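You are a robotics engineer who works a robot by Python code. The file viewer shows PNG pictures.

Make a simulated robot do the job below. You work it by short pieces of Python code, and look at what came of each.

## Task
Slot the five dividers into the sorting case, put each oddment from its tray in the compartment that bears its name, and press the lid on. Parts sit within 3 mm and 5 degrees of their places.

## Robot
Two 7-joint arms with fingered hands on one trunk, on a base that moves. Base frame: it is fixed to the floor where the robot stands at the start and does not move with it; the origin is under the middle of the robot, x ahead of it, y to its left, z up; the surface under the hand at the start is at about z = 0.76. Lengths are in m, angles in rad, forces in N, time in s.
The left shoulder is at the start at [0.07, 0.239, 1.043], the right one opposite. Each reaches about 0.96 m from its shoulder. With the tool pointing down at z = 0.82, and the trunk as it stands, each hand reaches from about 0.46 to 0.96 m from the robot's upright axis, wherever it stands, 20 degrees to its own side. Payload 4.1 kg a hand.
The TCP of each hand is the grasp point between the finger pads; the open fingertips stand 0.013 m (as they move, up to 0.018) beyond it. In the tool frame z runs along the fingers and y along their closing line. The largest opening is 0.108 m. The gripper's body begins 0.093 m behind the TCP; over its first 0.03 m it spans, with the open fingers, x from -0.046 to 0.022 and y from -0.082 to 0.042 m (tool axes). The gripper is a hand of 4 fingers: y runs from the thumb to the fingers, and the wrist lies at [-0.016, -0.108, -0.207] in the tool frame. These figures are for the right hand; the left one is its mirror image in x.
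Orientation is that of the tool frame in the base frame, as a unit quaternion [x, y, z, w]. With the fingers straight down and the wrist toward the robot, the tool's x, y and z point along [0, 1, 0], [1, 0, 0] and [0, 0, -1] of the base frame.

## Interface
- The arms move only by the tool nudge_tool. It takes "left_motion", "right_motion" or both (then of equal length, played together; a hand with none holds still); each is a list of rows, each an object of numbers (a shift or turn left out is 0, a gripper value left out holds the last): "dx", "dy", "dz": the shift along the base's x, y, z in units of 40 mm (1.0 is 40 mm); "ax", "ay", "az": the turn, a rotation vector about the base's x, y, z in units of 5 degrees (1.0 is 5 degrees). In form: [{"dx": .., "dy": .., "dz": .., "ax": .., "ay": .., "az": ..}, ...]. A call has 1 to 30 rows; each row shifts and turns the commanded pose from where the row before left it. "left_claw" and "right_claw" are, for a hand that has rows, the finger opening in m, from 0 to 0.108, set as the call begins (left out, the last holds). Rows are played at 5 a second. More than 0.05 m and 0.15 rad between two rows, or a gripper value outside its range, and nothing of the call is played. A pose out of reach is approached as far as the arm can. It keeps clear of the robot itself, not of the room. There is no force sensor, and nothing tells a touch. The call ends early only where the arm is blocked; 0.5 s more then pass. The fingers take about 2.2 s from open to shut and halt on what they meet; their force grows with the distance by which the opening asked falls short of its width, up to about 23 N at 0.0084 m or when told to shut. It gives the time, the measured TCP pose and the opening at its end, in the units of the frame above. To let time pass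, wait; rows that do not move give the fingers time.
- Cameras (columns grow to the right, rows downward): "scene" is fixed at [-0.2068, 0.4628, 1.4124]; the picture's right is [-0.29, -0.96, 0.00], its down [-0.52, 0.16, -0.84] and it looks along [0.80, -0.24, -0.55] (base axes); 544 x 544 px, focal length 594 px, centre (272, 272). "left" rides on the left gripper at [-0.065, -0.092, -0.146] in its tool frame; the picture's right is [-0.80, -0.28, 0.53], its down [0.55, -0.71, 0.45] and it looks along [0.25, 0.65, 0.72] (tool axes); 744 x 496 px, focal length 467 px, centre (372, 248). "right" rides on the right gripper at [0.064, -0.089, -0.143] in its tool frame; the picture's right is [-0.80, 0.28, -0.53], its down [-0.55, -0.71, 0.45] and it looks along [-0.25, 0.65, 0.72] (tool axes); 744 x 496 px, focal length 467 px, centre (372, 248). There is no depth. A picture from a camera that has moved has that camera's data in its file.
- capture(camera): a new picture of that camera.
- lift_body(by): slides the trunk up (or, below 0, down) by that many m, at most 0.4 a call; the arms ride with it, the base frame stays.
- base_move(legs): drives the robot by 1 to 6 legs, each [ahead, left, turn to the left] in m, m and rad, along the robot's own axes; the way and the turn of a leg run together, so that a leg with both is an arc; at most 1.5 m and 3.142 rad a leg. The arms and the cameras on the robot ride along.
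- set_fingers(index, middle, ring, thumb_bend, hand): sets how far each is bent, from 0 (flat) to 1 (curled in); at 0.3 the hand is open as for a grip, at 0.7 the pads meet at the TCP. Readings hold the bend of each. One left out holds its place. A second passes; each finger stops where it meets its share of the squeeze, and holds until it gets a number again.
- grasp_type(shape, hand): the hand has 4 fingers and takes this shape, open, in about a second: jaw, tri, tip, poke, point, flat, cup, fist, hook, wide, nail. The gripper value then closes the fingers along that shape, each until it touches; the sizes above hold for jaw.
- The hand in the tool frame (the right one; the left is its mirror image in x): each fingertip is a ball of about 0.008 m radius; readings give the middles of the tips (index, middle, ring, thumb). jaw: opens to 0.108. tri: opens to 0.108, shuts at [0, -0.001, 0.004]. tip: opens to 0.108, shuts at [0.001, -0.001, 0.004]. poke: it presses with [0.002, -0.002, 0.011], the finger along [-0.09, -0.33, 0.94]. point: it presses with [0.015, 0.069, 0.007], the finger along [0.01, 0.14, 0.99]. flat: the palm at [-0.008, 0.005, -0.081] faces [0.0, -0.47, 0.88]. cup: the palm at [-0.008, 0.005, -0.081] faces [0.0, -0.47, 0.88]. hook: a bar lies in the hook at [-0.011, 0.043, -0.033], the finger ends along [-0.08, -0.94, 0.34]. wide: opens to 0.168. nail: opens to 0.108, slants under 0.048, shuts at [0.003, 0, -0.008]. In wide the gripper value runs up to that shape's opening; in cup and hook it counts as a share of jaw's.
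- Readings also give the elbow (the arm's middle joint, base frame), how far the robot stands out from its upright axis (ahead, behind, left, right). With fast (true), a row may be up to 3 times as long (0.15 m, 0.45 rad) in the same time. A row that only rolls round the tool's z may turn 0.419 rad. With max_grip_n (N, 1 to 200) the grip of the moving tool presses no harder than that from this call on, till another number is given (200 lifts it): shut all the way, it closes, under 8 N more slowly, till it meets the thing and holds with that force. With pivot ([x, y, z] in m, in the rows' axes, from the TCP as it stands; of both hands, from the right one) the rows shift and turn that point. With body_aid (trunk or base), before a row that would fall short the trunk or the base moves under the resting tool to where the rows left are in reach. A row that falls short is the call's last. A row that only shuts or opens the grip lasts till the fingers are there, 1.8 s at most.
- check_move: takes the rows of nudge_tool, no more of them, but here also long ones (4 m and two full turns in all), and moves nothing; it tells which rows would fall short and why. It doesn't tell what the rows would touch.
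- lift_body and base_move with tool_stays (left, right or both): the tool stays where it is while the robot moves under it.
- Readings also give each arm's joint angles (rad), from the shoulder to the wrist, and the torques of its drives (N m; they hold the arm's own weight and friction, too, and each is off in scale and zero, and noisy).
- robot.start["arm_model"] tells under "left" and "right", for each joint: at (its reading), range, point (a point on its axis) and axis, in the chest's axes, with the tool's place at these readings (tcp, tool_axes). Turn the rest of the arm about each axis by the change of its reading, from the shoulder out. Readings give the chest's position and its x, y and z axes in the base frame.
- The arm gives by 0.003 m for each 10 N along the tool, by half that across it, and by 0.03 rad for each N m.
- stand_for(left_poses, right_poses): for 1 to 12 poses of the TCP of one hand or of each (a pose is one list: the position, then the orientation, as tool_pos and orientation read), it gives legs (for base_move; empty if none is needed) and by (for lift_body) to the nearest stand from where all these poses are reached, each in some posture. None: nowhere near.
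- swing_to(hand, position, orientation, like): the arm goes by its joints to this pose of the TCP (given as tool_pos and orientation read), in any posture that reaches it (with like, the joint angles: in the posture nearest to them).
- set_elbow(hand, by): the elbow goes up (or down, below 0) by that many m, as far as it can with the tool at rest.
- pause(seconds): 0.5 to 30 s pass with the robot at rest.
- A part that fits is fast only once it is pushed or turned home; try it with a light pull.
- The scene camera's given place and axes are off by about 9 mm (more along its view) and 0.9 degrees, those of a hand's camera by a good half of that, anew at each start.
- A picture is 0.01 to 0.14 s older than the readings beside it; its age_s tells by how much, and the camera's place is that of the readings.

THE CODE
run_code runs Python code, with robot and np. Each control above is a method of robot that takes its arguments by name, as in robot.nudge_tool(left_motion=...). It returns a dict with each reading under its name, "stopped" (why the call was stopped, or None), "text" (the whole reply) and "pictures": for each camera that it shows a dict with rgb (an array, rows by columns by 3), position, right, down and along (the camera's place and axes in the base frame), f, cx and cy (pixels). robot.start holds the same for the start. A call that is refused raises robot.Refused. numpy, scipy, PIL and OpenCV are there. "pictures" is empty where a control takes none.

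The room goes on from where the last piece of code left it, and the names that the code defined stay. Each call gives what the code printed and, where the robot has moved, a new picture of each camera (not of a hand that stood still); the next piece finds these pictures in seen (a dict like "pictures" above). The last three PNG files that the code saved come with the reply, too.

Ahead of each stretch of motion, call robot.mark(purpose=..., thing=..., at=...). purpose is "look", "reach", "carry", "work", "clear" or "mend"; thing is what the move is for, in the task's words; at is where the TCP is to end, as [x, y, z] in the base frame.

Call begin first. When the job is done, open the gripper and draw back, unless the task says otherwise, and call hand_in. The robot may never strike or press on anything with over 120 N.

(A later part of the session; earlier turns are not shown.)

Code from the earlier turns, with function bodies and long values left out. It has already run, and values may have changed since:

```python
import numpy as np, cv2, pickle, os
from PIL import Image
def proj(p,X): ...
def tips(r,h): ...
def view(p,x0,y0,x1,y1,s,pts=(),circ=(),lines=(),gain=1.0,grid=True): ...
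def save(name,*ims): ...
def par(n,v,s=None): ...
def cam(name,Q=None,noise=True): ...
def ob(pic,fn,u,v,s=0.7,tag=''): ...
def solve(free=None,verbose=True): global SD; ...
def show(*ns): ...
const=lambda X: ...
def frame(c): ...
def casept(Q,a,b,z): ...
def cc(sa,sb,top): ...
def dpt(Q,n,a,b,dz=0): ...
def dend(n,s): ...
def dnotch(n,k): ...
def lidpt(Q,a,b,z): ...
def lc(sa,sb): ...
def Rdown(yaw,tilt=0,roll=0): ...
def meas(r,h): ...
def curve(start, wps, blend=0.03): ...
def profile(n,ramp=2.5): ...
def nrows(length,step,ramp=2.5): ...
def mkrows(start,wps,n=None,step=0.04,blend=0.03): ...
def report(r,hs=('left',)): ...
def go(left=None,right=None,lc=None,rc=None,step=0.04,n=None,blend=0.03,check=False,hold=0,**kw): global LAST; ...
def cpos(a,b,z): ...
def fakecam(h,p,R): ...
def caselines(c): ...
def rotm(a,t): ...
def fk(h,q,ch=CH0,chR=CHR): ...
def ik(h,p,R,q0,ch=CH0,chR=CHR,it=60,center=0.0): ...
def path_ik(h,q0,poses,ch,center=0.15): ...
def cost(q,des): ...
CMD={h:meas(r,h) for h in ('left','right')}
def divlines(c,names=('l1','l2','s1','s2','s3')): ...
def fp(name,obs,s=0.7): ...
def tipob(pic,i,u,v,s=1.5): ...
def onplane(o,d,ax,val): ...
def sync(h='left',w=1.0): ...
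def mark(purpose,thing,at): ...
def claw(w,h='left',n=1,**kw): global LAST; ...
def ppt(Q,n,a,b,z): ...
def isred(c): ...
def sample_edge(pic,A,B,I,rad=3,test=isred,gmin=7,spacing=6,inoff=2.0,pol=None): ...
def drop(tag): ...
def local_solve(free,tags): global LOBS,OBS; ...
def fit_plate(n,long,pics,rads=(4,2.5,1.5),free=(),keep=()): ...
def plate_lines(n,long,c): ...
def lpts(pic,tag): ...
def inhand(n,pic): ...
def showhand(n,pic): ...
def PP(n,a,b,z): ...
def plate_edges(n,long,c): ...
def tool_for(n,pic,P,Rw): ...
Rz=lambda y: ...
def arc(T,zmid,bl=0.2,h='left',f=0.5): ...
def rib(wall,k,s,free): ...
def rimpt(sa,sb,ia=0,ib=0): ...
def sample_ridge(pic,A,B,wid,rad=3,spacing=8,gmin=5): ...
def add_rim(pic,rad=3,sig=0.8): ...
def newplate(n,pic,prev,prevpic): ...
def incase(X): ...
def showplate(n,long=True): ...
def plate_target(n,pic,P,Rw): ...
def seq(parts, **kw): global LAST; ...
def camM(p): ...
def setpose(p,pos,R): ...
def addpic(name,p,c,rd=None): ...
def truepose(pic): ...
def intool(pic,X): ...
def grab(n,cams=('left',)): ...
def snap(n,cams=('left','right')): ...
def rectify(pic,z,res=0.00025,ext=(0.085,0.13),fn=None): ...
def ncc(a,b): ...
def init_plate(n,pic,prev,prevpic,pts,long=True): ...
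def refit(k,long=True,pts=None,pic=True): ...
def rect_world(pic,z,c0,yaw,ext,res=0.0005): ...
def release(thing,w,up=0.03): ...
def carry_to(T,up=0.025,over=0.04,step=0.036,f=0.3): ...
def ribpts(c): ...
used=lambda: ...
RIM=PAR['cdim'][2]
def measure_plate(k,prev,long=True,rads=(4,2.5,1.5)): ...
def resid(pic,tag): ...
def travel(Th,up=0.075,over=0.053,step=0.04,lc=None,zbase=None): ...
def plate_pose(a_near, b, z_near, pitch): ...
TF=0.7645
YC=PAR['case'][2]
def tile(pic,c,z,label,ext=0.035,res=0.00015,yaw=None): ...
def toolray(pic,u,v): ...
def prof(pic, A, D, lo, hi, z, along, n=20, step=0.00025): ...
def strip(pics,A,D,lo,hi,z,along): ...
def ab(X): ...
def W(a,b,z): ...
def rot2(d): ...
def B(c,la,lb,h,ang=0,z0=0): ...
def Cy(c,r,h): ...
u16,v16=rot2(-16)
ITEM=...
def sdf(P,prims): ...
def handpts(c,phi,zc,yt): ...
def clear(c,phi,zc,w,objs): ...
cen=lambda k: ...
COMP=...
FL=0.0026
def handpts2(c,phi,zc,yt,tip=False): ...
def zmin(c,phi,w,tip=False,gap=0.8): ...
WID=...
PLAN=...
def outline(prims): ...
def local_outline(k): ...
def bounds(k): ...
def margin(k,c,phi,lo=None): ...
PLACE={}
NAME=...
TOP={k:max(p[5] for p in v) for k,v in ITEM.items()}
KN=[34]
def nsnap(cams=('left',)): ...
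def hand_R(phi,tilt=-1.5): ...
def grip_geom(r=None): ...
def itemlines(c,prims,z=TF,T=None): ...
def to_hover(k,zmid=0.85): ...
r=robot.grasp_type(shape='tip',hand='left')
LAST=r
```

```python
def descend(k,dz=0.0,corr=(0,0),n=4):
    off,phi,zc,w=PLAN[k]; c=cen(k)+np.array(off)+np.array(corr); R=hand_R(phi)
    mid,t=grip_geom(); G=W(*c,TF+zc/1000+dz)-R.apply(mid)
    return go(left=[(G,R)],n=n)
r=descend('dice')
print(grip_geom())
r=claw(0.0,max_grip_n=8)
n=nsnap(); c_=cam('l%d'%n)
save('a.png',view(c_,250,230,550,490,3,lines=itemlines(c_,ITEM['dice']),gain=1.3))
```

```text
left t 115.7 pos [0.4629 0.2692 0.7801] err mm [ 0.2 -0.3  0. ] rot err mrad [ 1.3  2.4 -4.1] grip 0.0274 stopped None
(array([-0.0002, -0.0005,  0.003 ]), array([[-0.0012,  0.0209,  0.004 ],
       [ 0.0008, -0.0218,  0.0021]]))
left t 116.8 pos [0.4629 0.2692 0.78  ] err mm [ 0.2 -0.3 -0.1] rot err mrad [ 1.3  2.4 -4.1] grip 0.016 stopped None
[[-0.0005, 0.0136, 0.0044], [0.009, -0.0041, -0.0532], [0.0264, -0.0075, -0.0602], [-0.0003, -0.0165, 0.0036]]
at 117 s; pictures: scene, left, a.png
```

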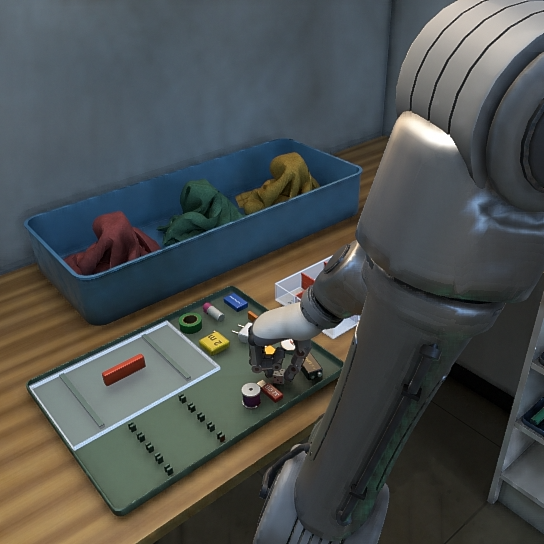

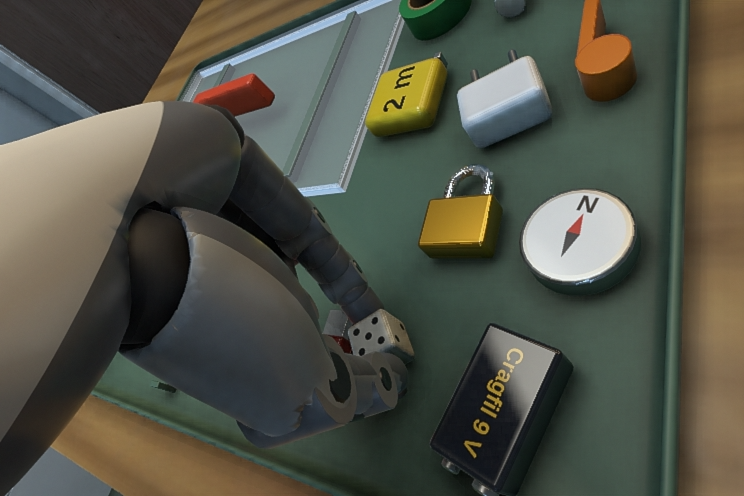

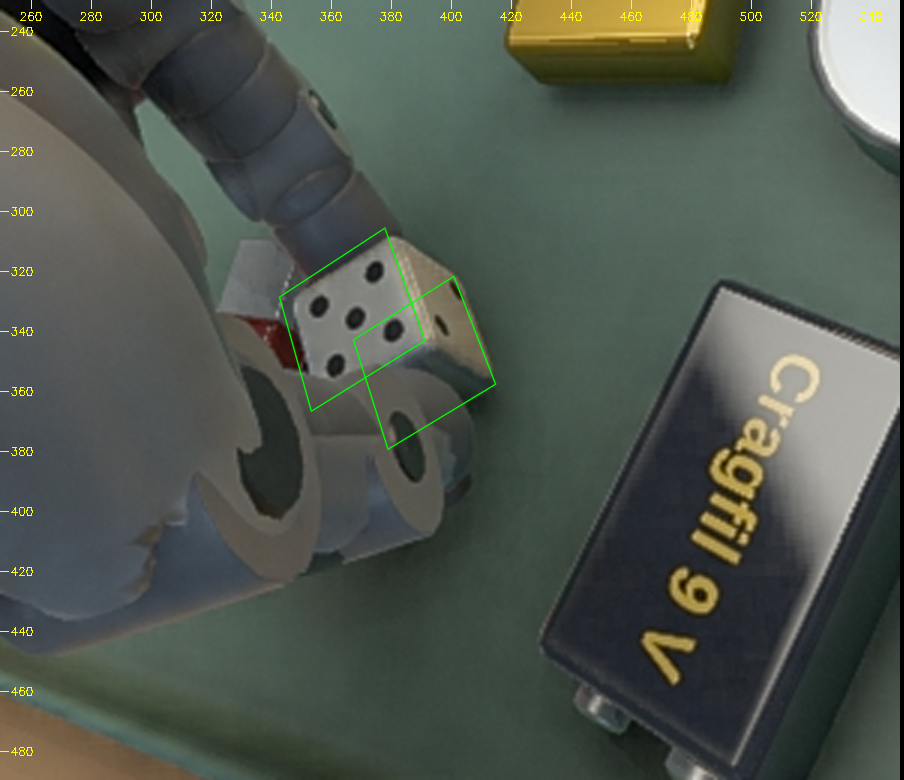

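```python
Z0=0.763
HOLD={}
def place_pose(k,zc=None,corr=(0,0),tilt=-1.5):
    phi,c,m,z=PLACE[k]; R=hand_R(phi,tilt); mid=HOLD[k]['mid']
    return (W(*(np.array(c)+np.array(corr)),Z0+FL+(z if zc is None else zc)/1000)-R.apply(mid),R)
def to_case(k,zmid=0.85,over=7,step=0.04):
    mid,t=grip_geom(); HOLD[k]=dict(mid=mid,grip=meas(LAST,'left'),w=LAST['left_grip_width'])
    p=CMD['left'][0]; T=place_pose(k); zh=max(35.1+PLAN[k][2]+over,PLACE[k][3]+6); Th=place_pose(k,zh)
    mark('carry',NAME[k],T[0])
    r=go(left=[(np.r_[p[:2],zmid],None,0.04),(np.r_[Th[0][:2],zmid],Th[1],0.03),Th],step=step)
    print(r['left_fingertips'])
    return show_hold(k)
def show_hold(k):
    n=nsnap(('left','right')); c_=cam('l%d'%n); cr=cam('r%d'%n)
    p0,R0=HOLD[k]['grip']; p1,R1=meas(LAST,'left')
    T=lambda X:p1+(R1*R0.inv()).apply(X-p0)
    (a0,a1),(b0,b1)=bounds(k)
    def box(c):
        q=proj(c,np.array([W(a,b,Z0+0.036) for a,b in [(a0,b0),(a1,b0),(a1,b1),(a0,b1),(a0,b0)]])); return list(zip(q[:-1],q[1:]))
    q=proj(cr,W((a0+a1)/2,(b0+b1)/2,Z0+0.045)); x0=int(np.clip(q[0]-90,0,564)); y0=int(np.clip(q[1]-100,0,316))
    save('a.png',view(c_,250,210,570,496,3,lines=itemlines(c_,ITEM[k],T=T)+box(c_),gain=1.3),view(cr,x0,y0,x0+180,y0+180,4.75,lines=itemlines(cr,ITEM[k],T=T)+box(cr),gain=1.5))
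    return n
print(FL,RIM)
to_case('dice')
```

```text
0.0026 0.037650040158034956
left t 120.7 pos [ 0.6405 -0.0353  0.824 ] err mm [-1.6 -1.  -0.2] rot err mrad [-3.6 -5.  -4.9] grip 0.0146 stopped None
[[-0.0005, 0.0136, 0.0044], [0.0086, -0.002, -0.0623], [0.0266, -0.0035, -0.0712], [-0.0007, -0.0144, 0.0031]]
at 121 s; pictures: scene, left, a.png
```

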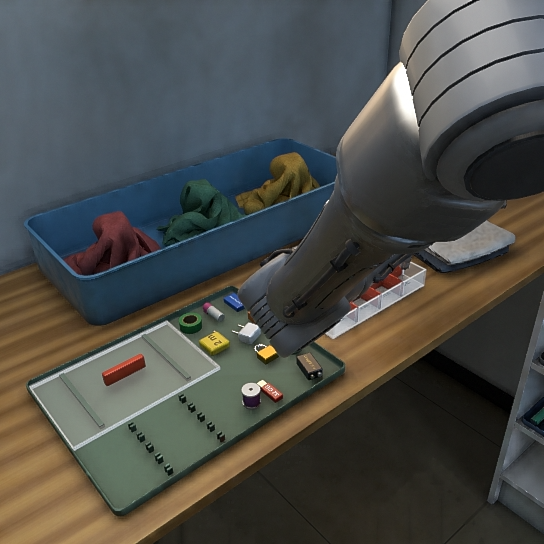

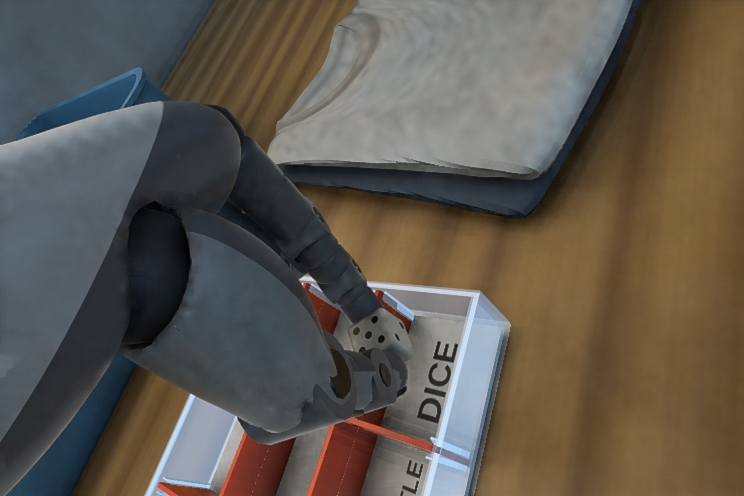

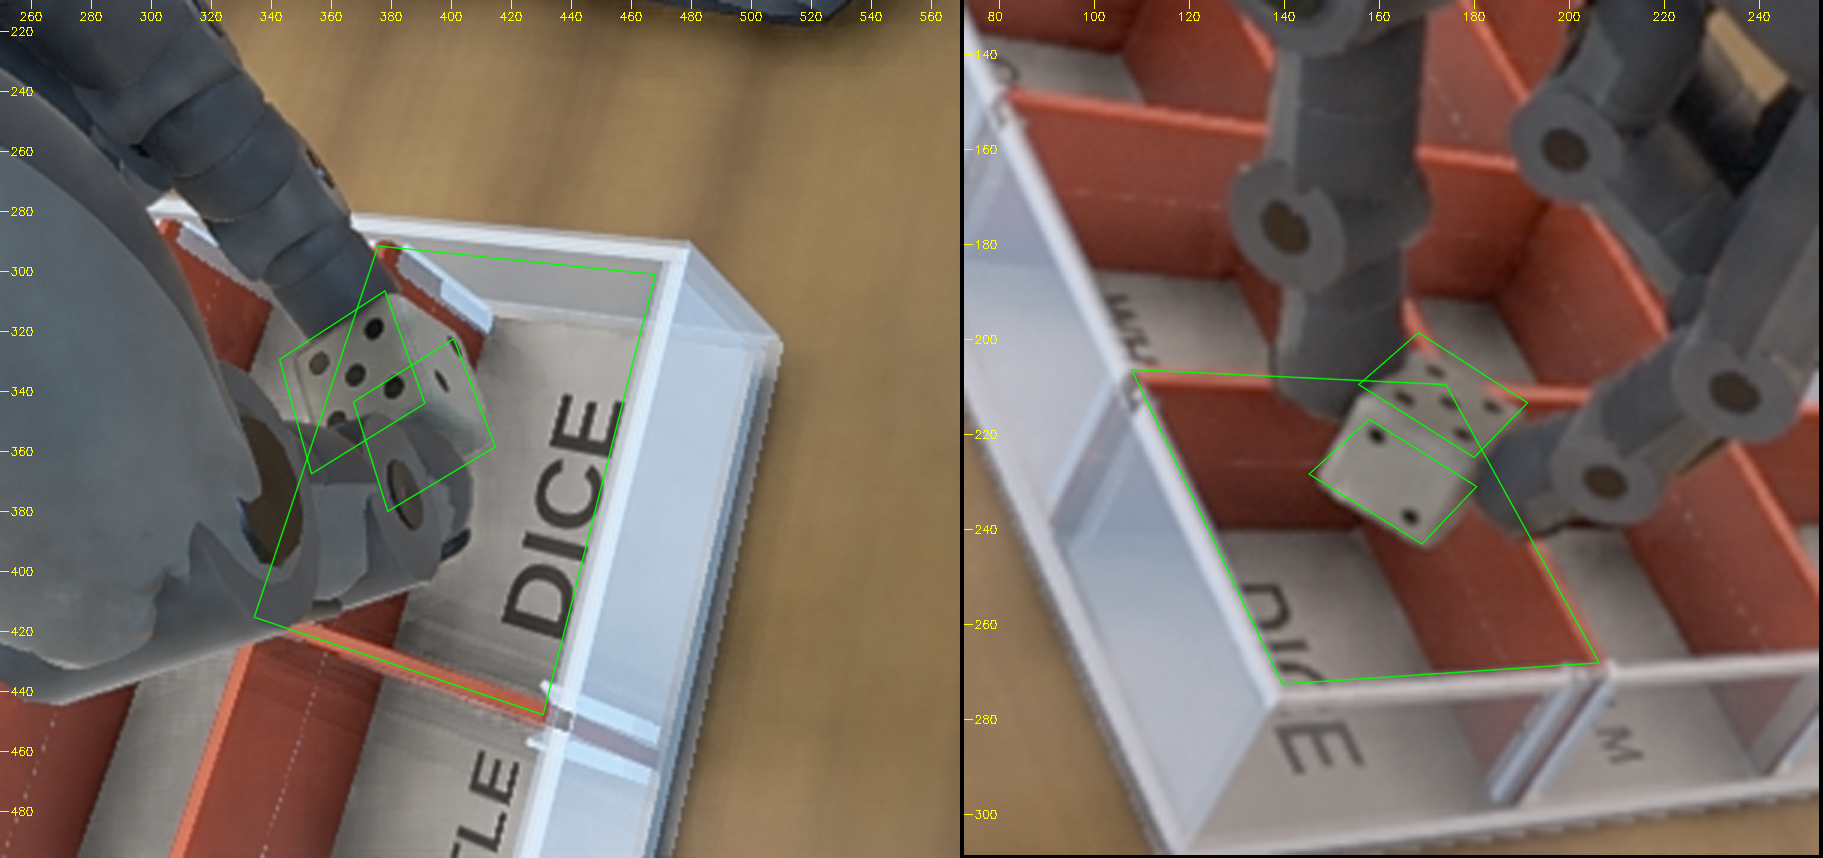

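```python
def lower(k,zc=None,corr=(0,0),n=4,fb=0.7):
    e=meas(LAST,'left')[0]-CMD['left'][0]
    mid,t=grip_geom(); HOLD[k]['mid']=mid
    T=place_pose(k,zc,corr); T=(T[0]-fb*np.r_[e[:2],0],T[1])
    r=go(left=[T],n=n); p,R=meas(r,'left'); g=p+R.apply(grip_geom()[0]); print('pinch at',ab(g).round(1),'height over floor',round((g[2]-Z0-FL)*1000,1)); print(r['left_fingertips'])
    return show_hold(k)
lower('dice',n=5)
```

```text
left t 122.2 pos [ 0.6413 -0.0333  0.7958] err mm [-1.1 -0.4  0.4] rot err mrad [-3.6 -5.  -4.9] grip 0.0146 stopped None
pinch at [-49.9 -89.9] height over floor 26.4
[[-0.0005, 0.0136, 0.0044], [0.0086, -0.002, -0.0623], [0.0266, -0.0035, -0.0712], [-0.0007, -0.0144, 0.0031]]
at 122 s; pictures: scene, left, a.png
```

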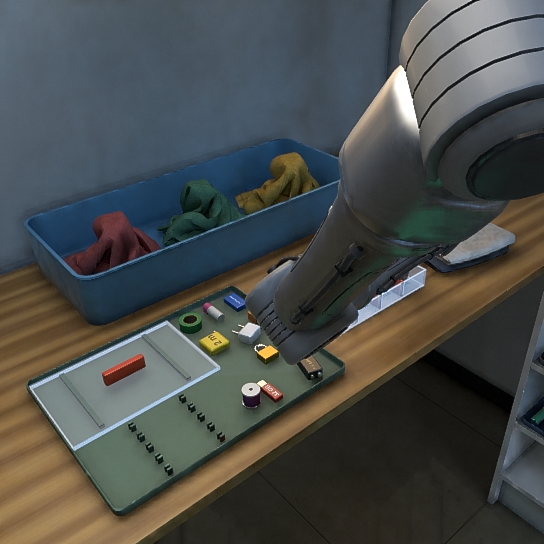

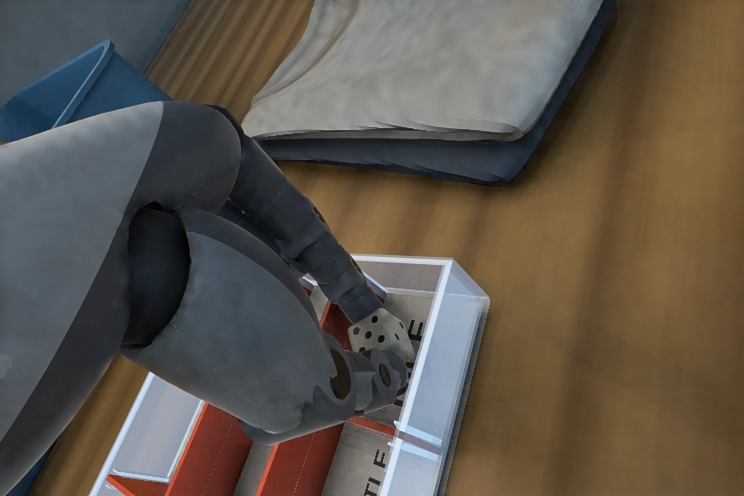

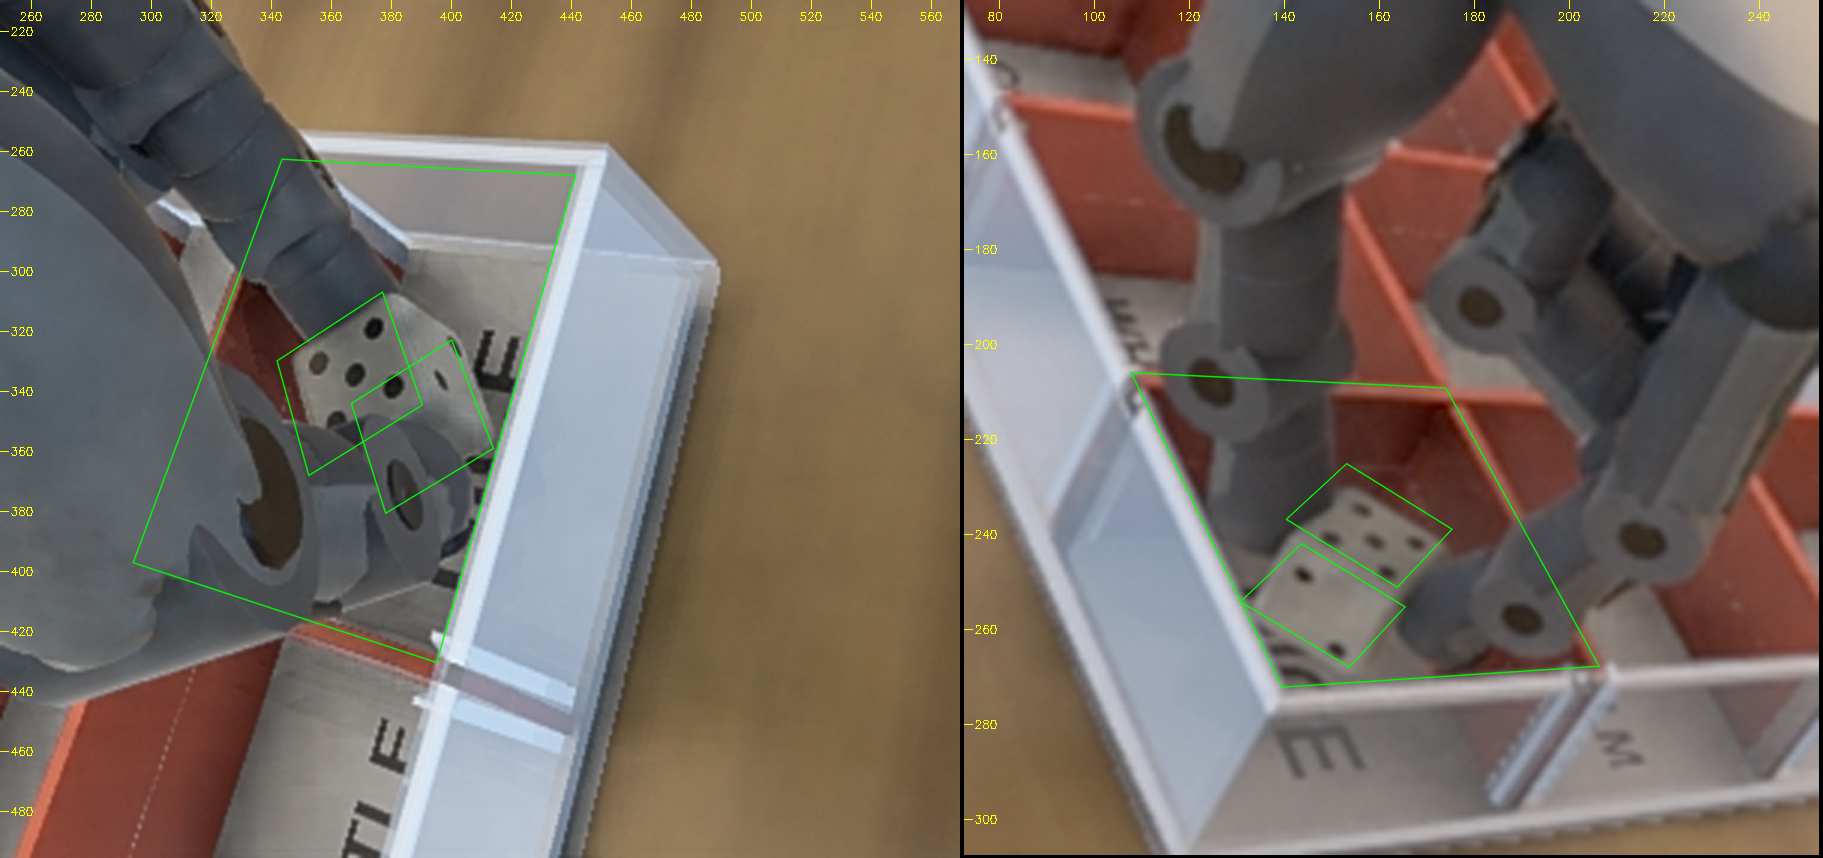

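```python
def let_go(k,w,up=0.03):
    p,R=CMD['left']; mark('clear',NAME[k],p+[0,0,up])
    return seq([([(p+[0,0,0.0002],None)],2),([(p+[0,0,up],None)],3)],left_claw=w)
r=let_go('dice',0.022,0.04)
n=nsnap(('left','right'))
save('a.png',view(cam('r%d'%n),0,30,330,330,3,gain=1.5))
# whistle placing options
for phi in range(-120,50,10):
    best=None
    (a0,a1),(b0,b1)=bounds('whistle')
    for a in np.arange(a0+8,a1-8,1.0):
        for b in np.arange(b0+8,b1-8,1.0):
            m=margin('whistle',np.array([a,b]),phi)
            if best is None or m>best[0]: best=(m,a,b)
    print(phi,np.round(best,1),zmin(best[1:],phi,24,True))
```

```text
left t 124.5 pos [ 0.6417 -0.0337  0.8358] err mm [-0.7 -0.8  0.4] rot err mrad [-3.6 -5.  -4.9] grip 0.0218 stopped None
[19.96, 2.27, 9.62, 8.91, -0.59, 0.47, 0.44]
-120 [  5.3 -58.3 -16.7] 42.5
-110 [  5.6 -58.3 -16.7] 42.5
-100 [  6.5 -57.3 -17.7] 42.5
-90 [  7.5 -56.3 -18.7] 42.5
-80 [  6.  -58.3 -23.7] 42.5
-70 [  4.  -60.3 -29.7] 39.5
-60 [  2.  -62.3 -36.7] 44.0
-50 [  1.1 -63.3 -42.7] 44.5
-40 [  0.7 -63.3 -47.7] 44.5
-30 [  0.7 -63.3 -47.7] 44.0
-20 [  1.1 -63.3 -46.7] 43.5
-10 [  2.  -62.3 -46.7] 43.5
0 [  3.  -61.3 -44.7] 43.5
10 [  4.7 -59.3 -43.7] 44.5
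20 [  6.9 -57.3 -41.7] 44.5
30 [  7.  -57.3 -41.7] 44.5
40 [  5.8 -58.3 -42.7] 44.5
at 125 s; pictures: scene, left, a.png
```

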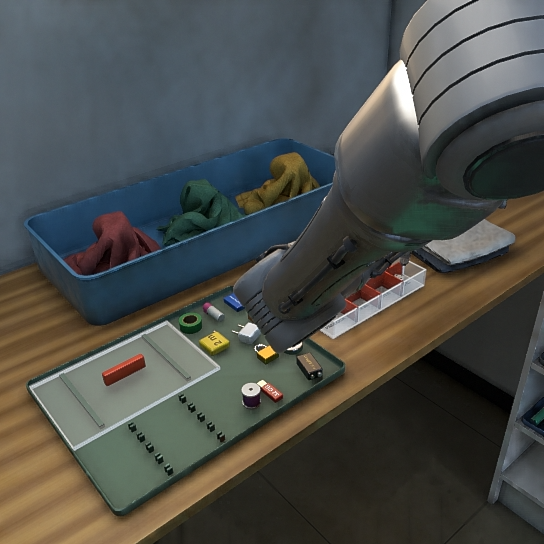

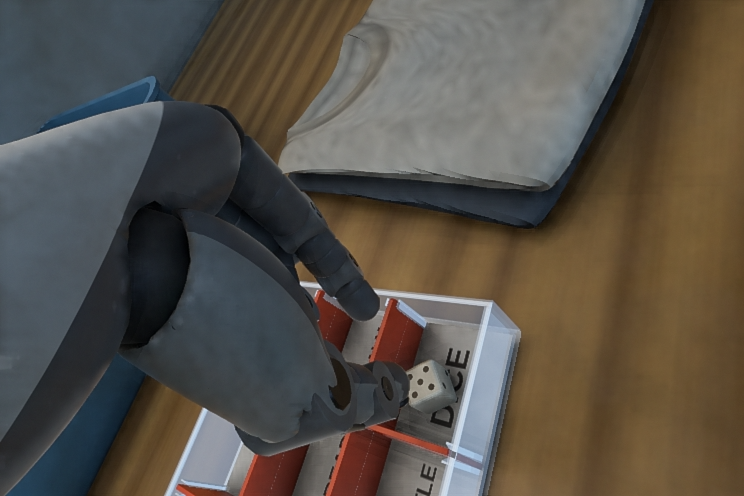

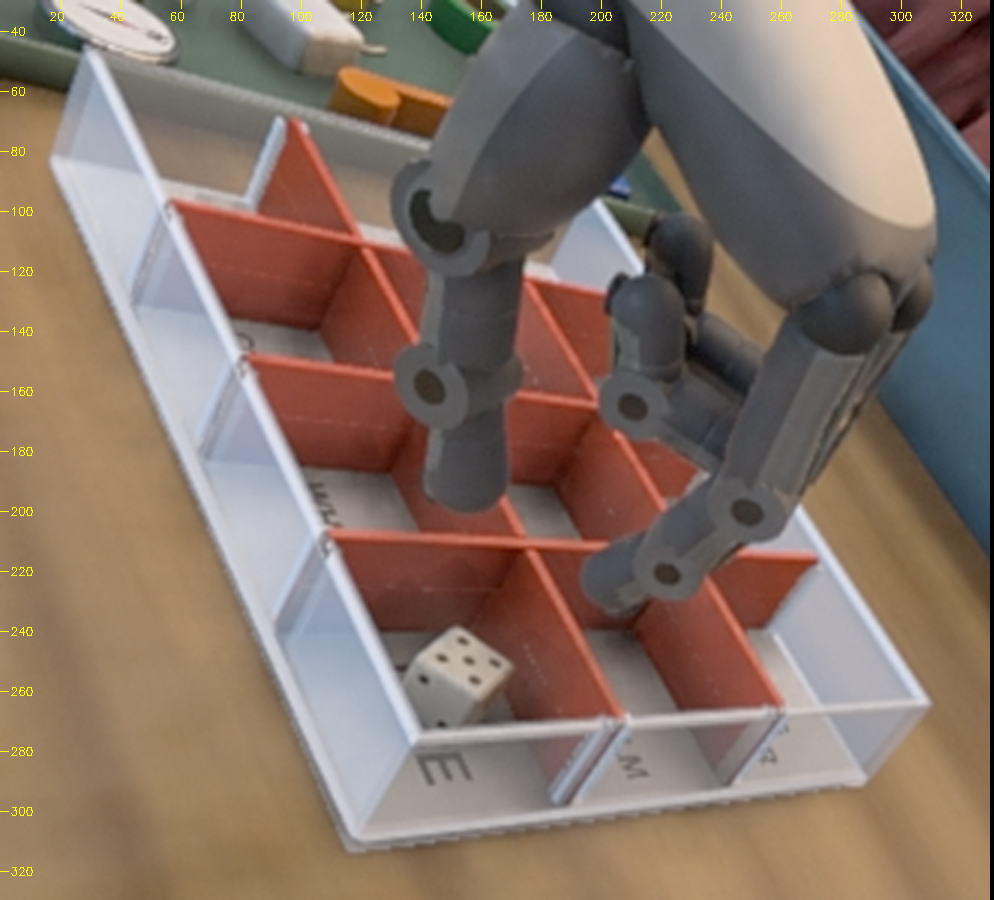

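```python
PLACE['whistle']=(-90,np.array([-55.0,-18.7]),margin('whistle',np.array([-55.0,-18.7]),-90),zmin(np.array([-55.0,-18.7]),-90,24,True)); print(PLACE['whistle'])
to_hover('whistle')
```

```text
(-90, array([-55. , -18.7]), np.float64(7.518421104235723), np.float64(42.5))
left t 127.3 pos [0.6014 0.2524 0.8031] err mm [-2.4 -0.2  1.9] rot err mrad [-3.4 -2.2 -2.4] grip 0.0263 stopped None
[[0.0, 0.0215, 0.0059], [0.0102, -0.0037, -0.0512], [0.0277, -0.0069, -0.0604], [0.0011, -0.0221, 0.0038]]
at 127 s; pictures: scene, left, a.png
```

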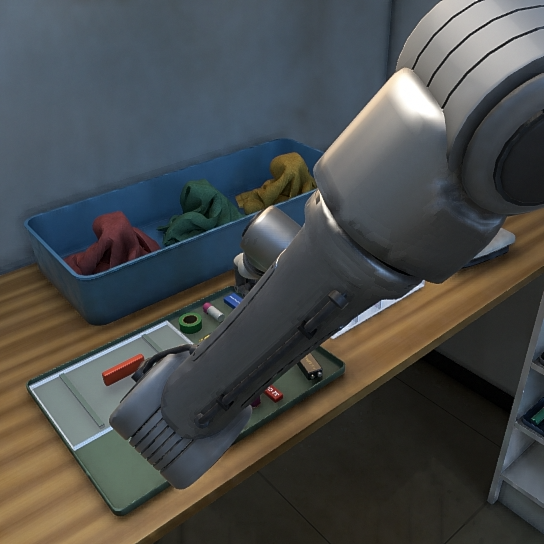

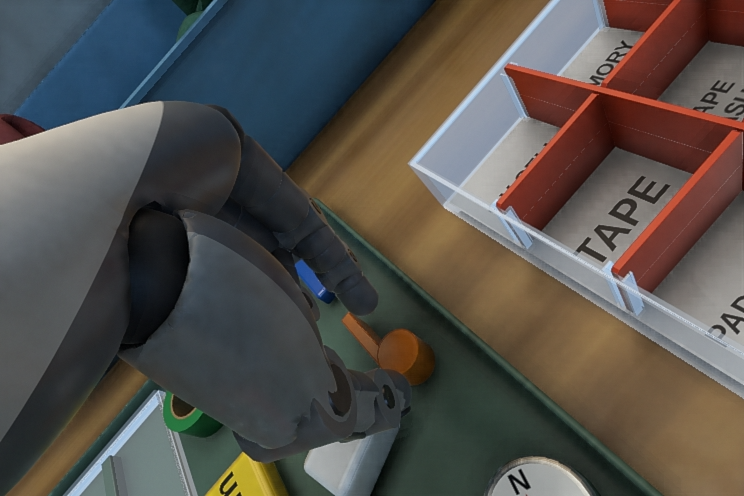

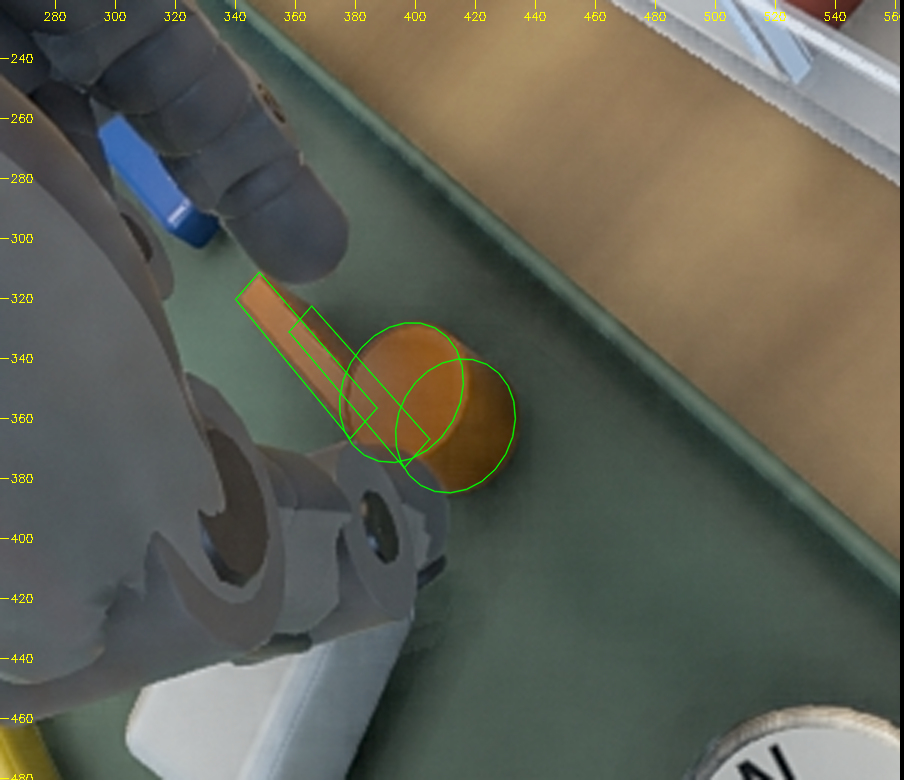

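```python
def descend(k,dz=0.0,corr=(0,0),n=4,fb=0.7):
    e=meas(LAST,'left')[0]-CMD['left'][0]
    off,phi,zc,w=PLAN[k]; c=cen(k)+np.array(off)+np.array(corr); R=hand_R(phi)
    mid,t=grip_geom(); G=W(*c,TF+zc/1000+dz)-R.apply(mid)
    r=go(left=[(G-fb*e*[1,1,0.5],R)],n=n)
    p,Rm=meas(r,'left'); g=p+Rm.apply(grip_geom()[0]); d=ab(g)-c; print('pinch off by',d.round(1),'height',round((g[2]-TF)*1000,1)); return d
def pinch(k,f=8):
    r=claw(0.0,max_grip_n=f); n=nsnap(); c_=cam('l%d'%n)
    save('a.png',view(c_,250,210,570,496,3,lines=itemlines(c_,ITEM[k]),gain=1.3))
d=descend('whistle')
if np.linalg.norm(d)<1.6: pinch('whistle')
```

```text
left t 128.6 pos [0.6047 0.2515 0.7792] err mm [-1.  -0.6 -0.5] rot err mrad [-3.4 -2.2 -2.4] grip 0.0263 stopped None
pinch off by [ 0.4 -0.8] height 9.8
left t 129.9 pos [0.6048 0.2517 0.7793] err mm [-0.9 -0.4 -0.4] rot err mrad [-3.4 -2.2 -2.4] grip 0.0148 stopped None
[[-0.0008, 0.0129, 0.0048], [0.009, -0.0042, -0.0561], [0.028, -0.0071, -0.0652], [-0.0001, -0.0182, 0.0036]]
at 130 s; pictures: scene, left, a.png
```

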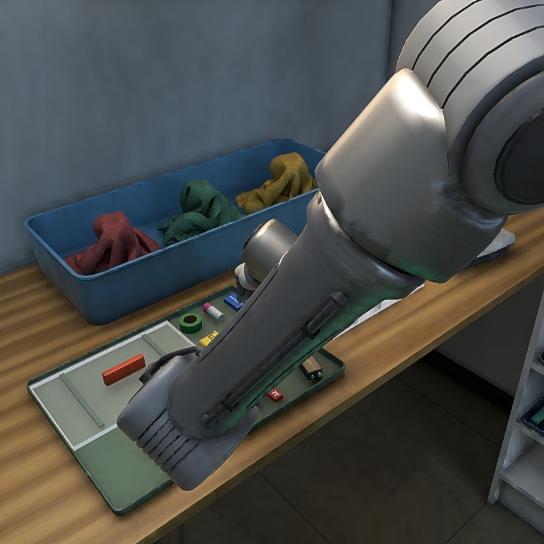

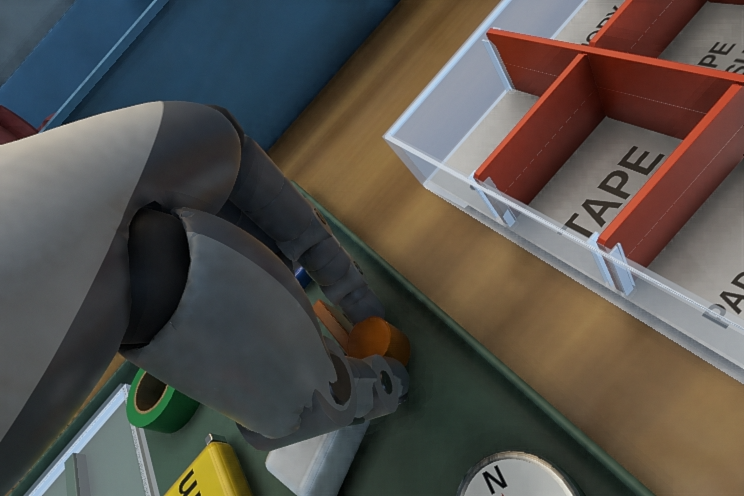

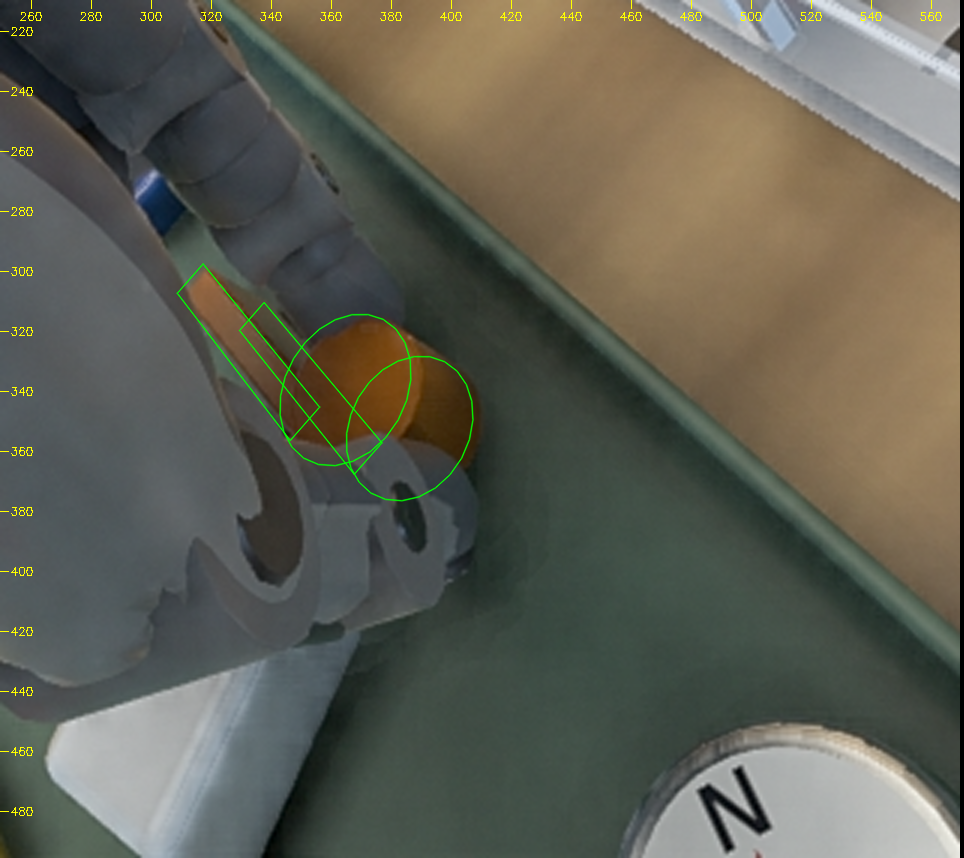

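```python
to_case('whistle')
```

```text
left t 133.3 pos [0.6098 0.0264 0.8246] err mm [ 0.1 -1.3  1.6] rot err mrad [-1.7 -3.2 -3.6] grip 0.0137 stopped None
[[-0.0017, 0.0143, 0.0054], [0.0096, -0.0018, -0.0643], [0.027, -0.0048, -0.0701], [0.0007, -0.0173, 0.0032]]
at 133 s; pictures: scene, left, a.png
```

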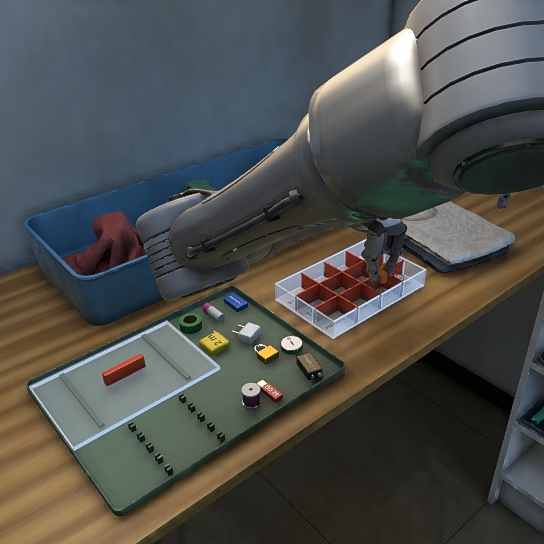

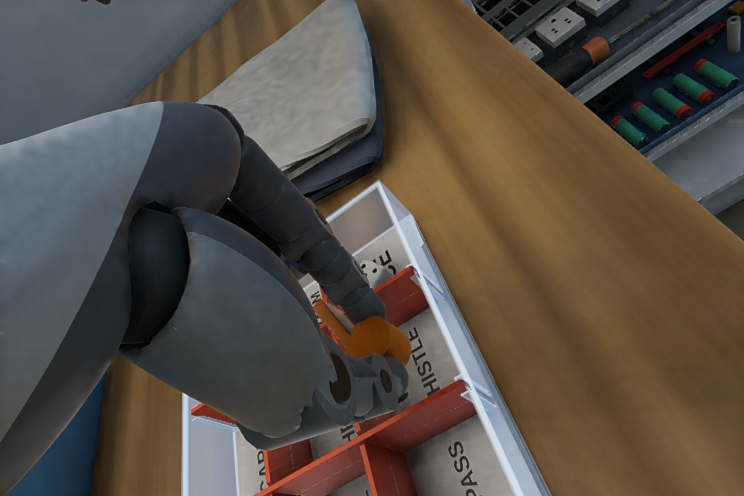

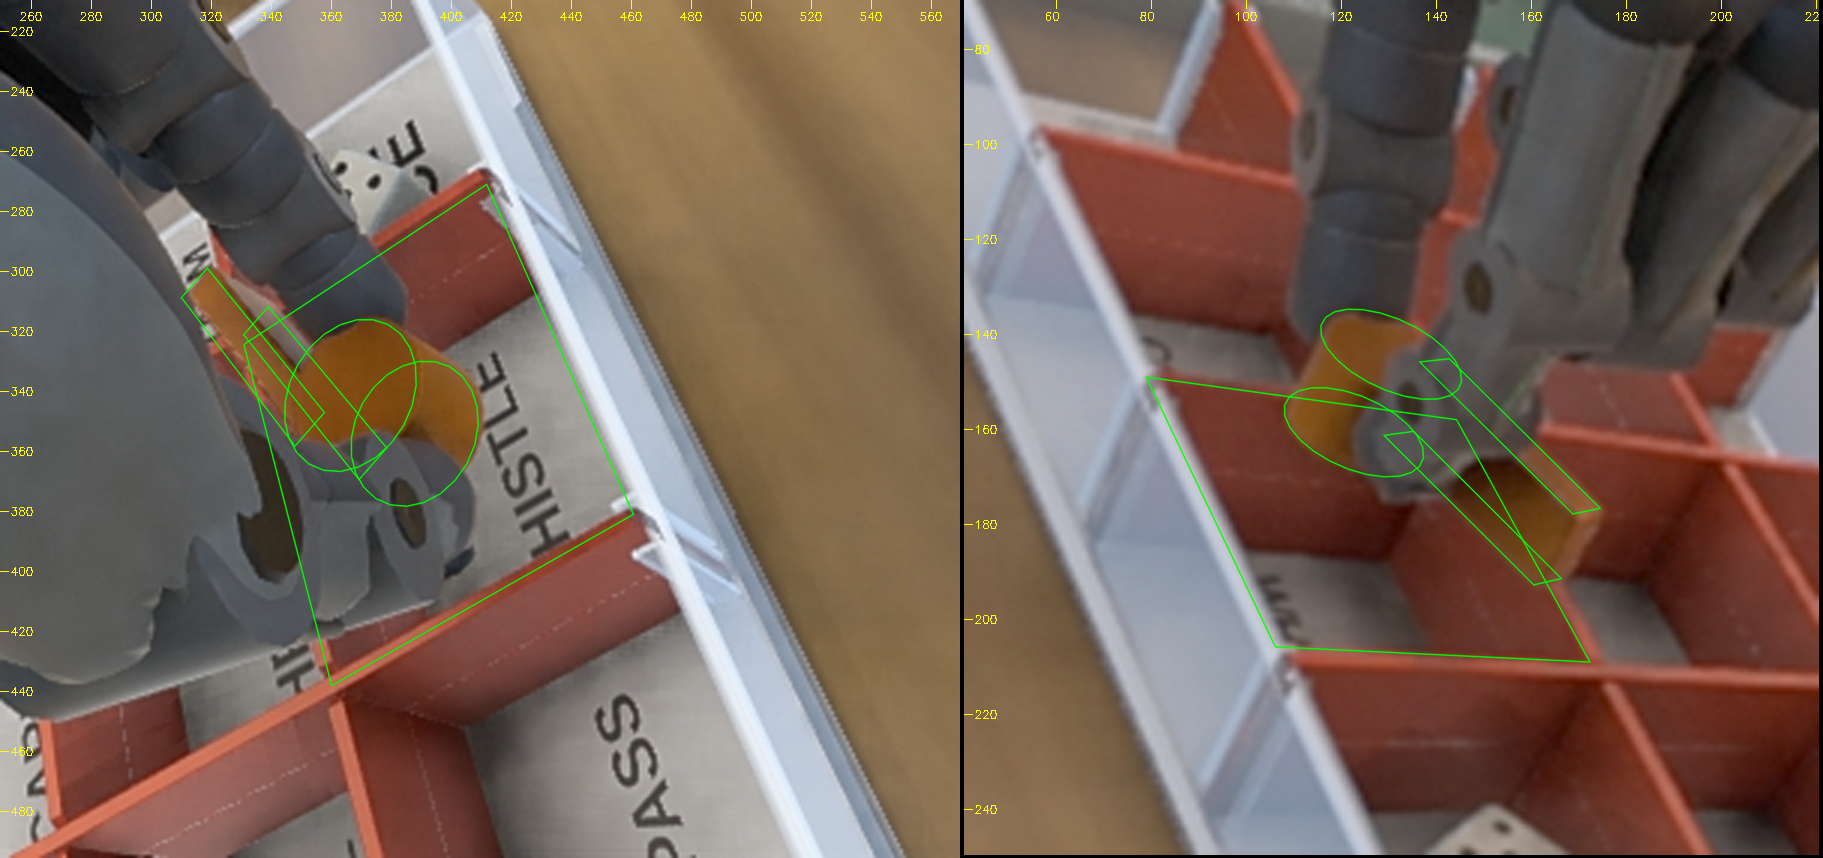

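```python
def best_spot(k,phis,mmin=4.0,rel=5,span=6):
    mid,t=grip_geom(); w=(t[:-1,1].mean()-t[-1,1])*1000-16+rel; tip=LAST['left_shape']=='tip'; c0=PLACE[k][1]; out=[]
    for phi in phis:
        for da in np.arange(-span,span+.1,2.):
            for db in np.arange(-span*2,span*2+.1,2.):
                c=c0+[da,db]; m=margin(k,c,phi)
                if m>=mmin: out.append((zmin(c,phi,w,tip),-m,phi,*c))
    out.sort(); return w,np.round(out[:6],1)
print(best_spot('whistle',[-90,-80,-75,-70]))
```

```text
(np.float64(20.6), array([[ 38.5,  -4.7, -75. , -59. , -26.7],
       [ 41. ,  -5.3, -80. , -59. , -24.7],
       [ 41. ,  -4.8, -80. , -57. , -24.7],
       [ 41. ,  -4.7, -75. , -59. , -24.7],
       [ 42. ,  -5.3, -80. , -59. , -22.7],
       [ 42. ,  -4.8, -80. , -57. , -22.7]]))
at 133 s; pictures: none, as the robot has not moved
```

```python
c=np.array([-58.5,-26.2]); PLACE['whistle']=(-76,c,margin('whistle',c,-76),zmin(c,-76,20.6,True)); print(PLACE['whistle'])
k='whistle'; e=meas(LAST,'left')[0]-CMD['left'][0]; HOLD[k]['mid']=grip_geom()[0]
T=place_pose(k); T=(T[0]-0.7*e*[1,1,0.3],T[1]); mark('carry',NAME[k],T[0])
r=go(left=[(T[0]+[0,0,0.011],T[1],0.01),T],n=7)
def where(k):
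    p,R=meas(LAST,'left'); g=p+R.apply(grip_geom()[0]); print('pinch at',ab(g).round(1),'want',PLACE[k][1],'height over floor',round((g[2]-Z0-FL)*1000,1))
where(k); show_hold(k)
```

```text
(-76, array([-58.5, -26.2]), np.float64(4.582631837121337), np.float64(39.5))
left t 135.2 pos [0.6078 0.0201 0.81  ] err mm [-1.3 -1.5  0.9] rot err mrad [ 0.1 -3.9 -3.8] grip 0.0144 stopped None
pinch at [-60.  -26.3] want [-58.5 -26.2] height over floor 40.1
at 135 s; pictures: scene, left, a.png
```

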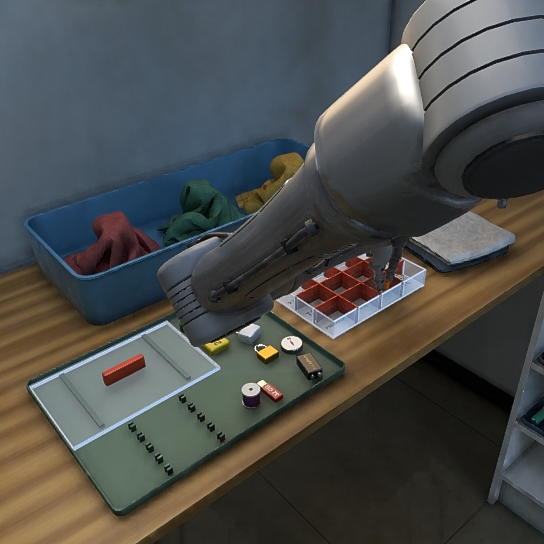

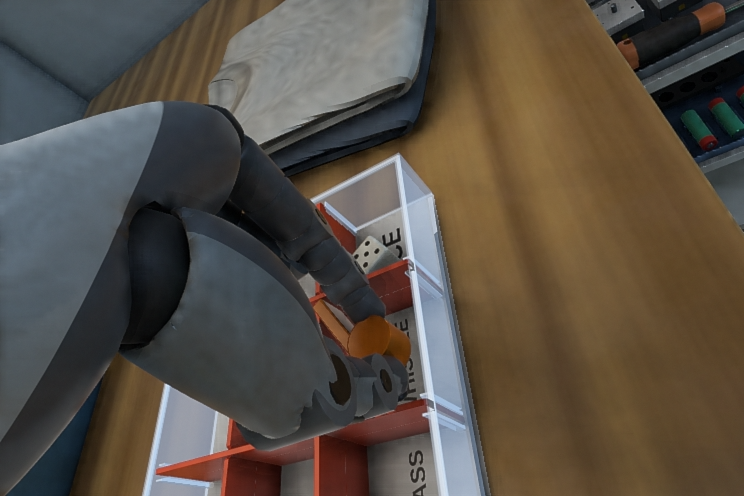

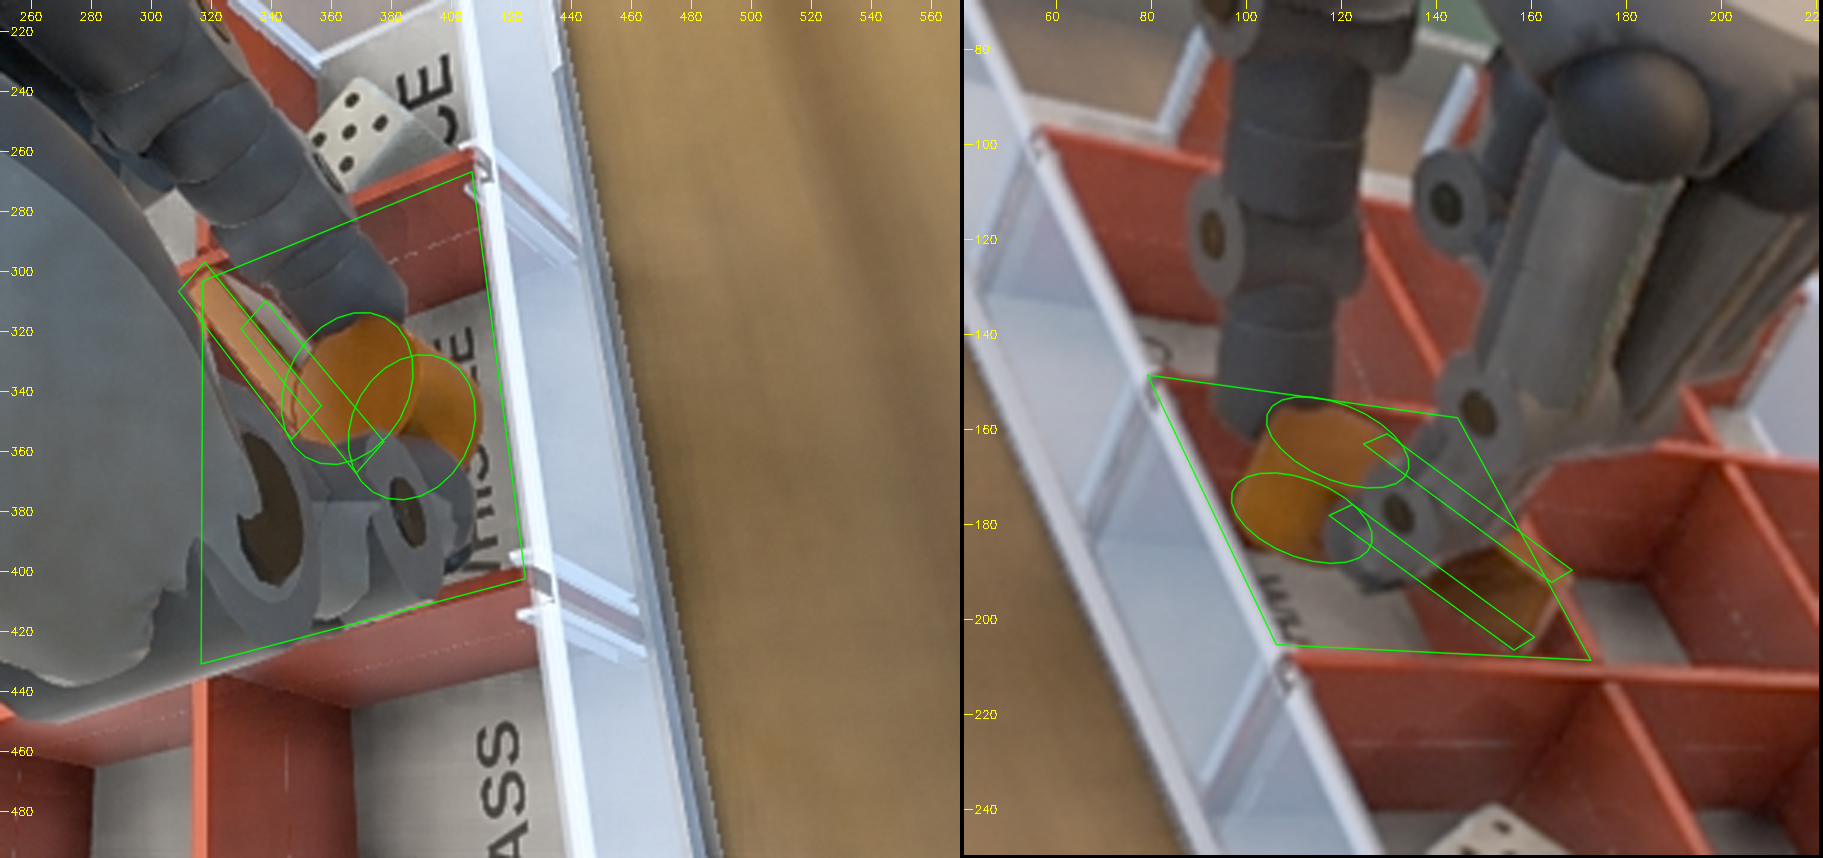

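```python
r=let_go('whistle',0.0225,0.035)
def look_case():
    n=nsnap(('left','right')); save('a.png',view(cam('r%d'%n),0,30,330,330,3,gain=1.5)); return n
look_case()
```

```text
left t 137.3 pos [0.6088 0.0215 0.8438] err mm [-0.3 -0.1 -0.3] rot err mrad [-1.2 -6.4 -3.8] grip 0.0234 stopped None
[20.29, 8.97, 11.48, 7.94, -0.42, 0.65, 0.43]
at 137 s; pictures: scene, left, a.png
```

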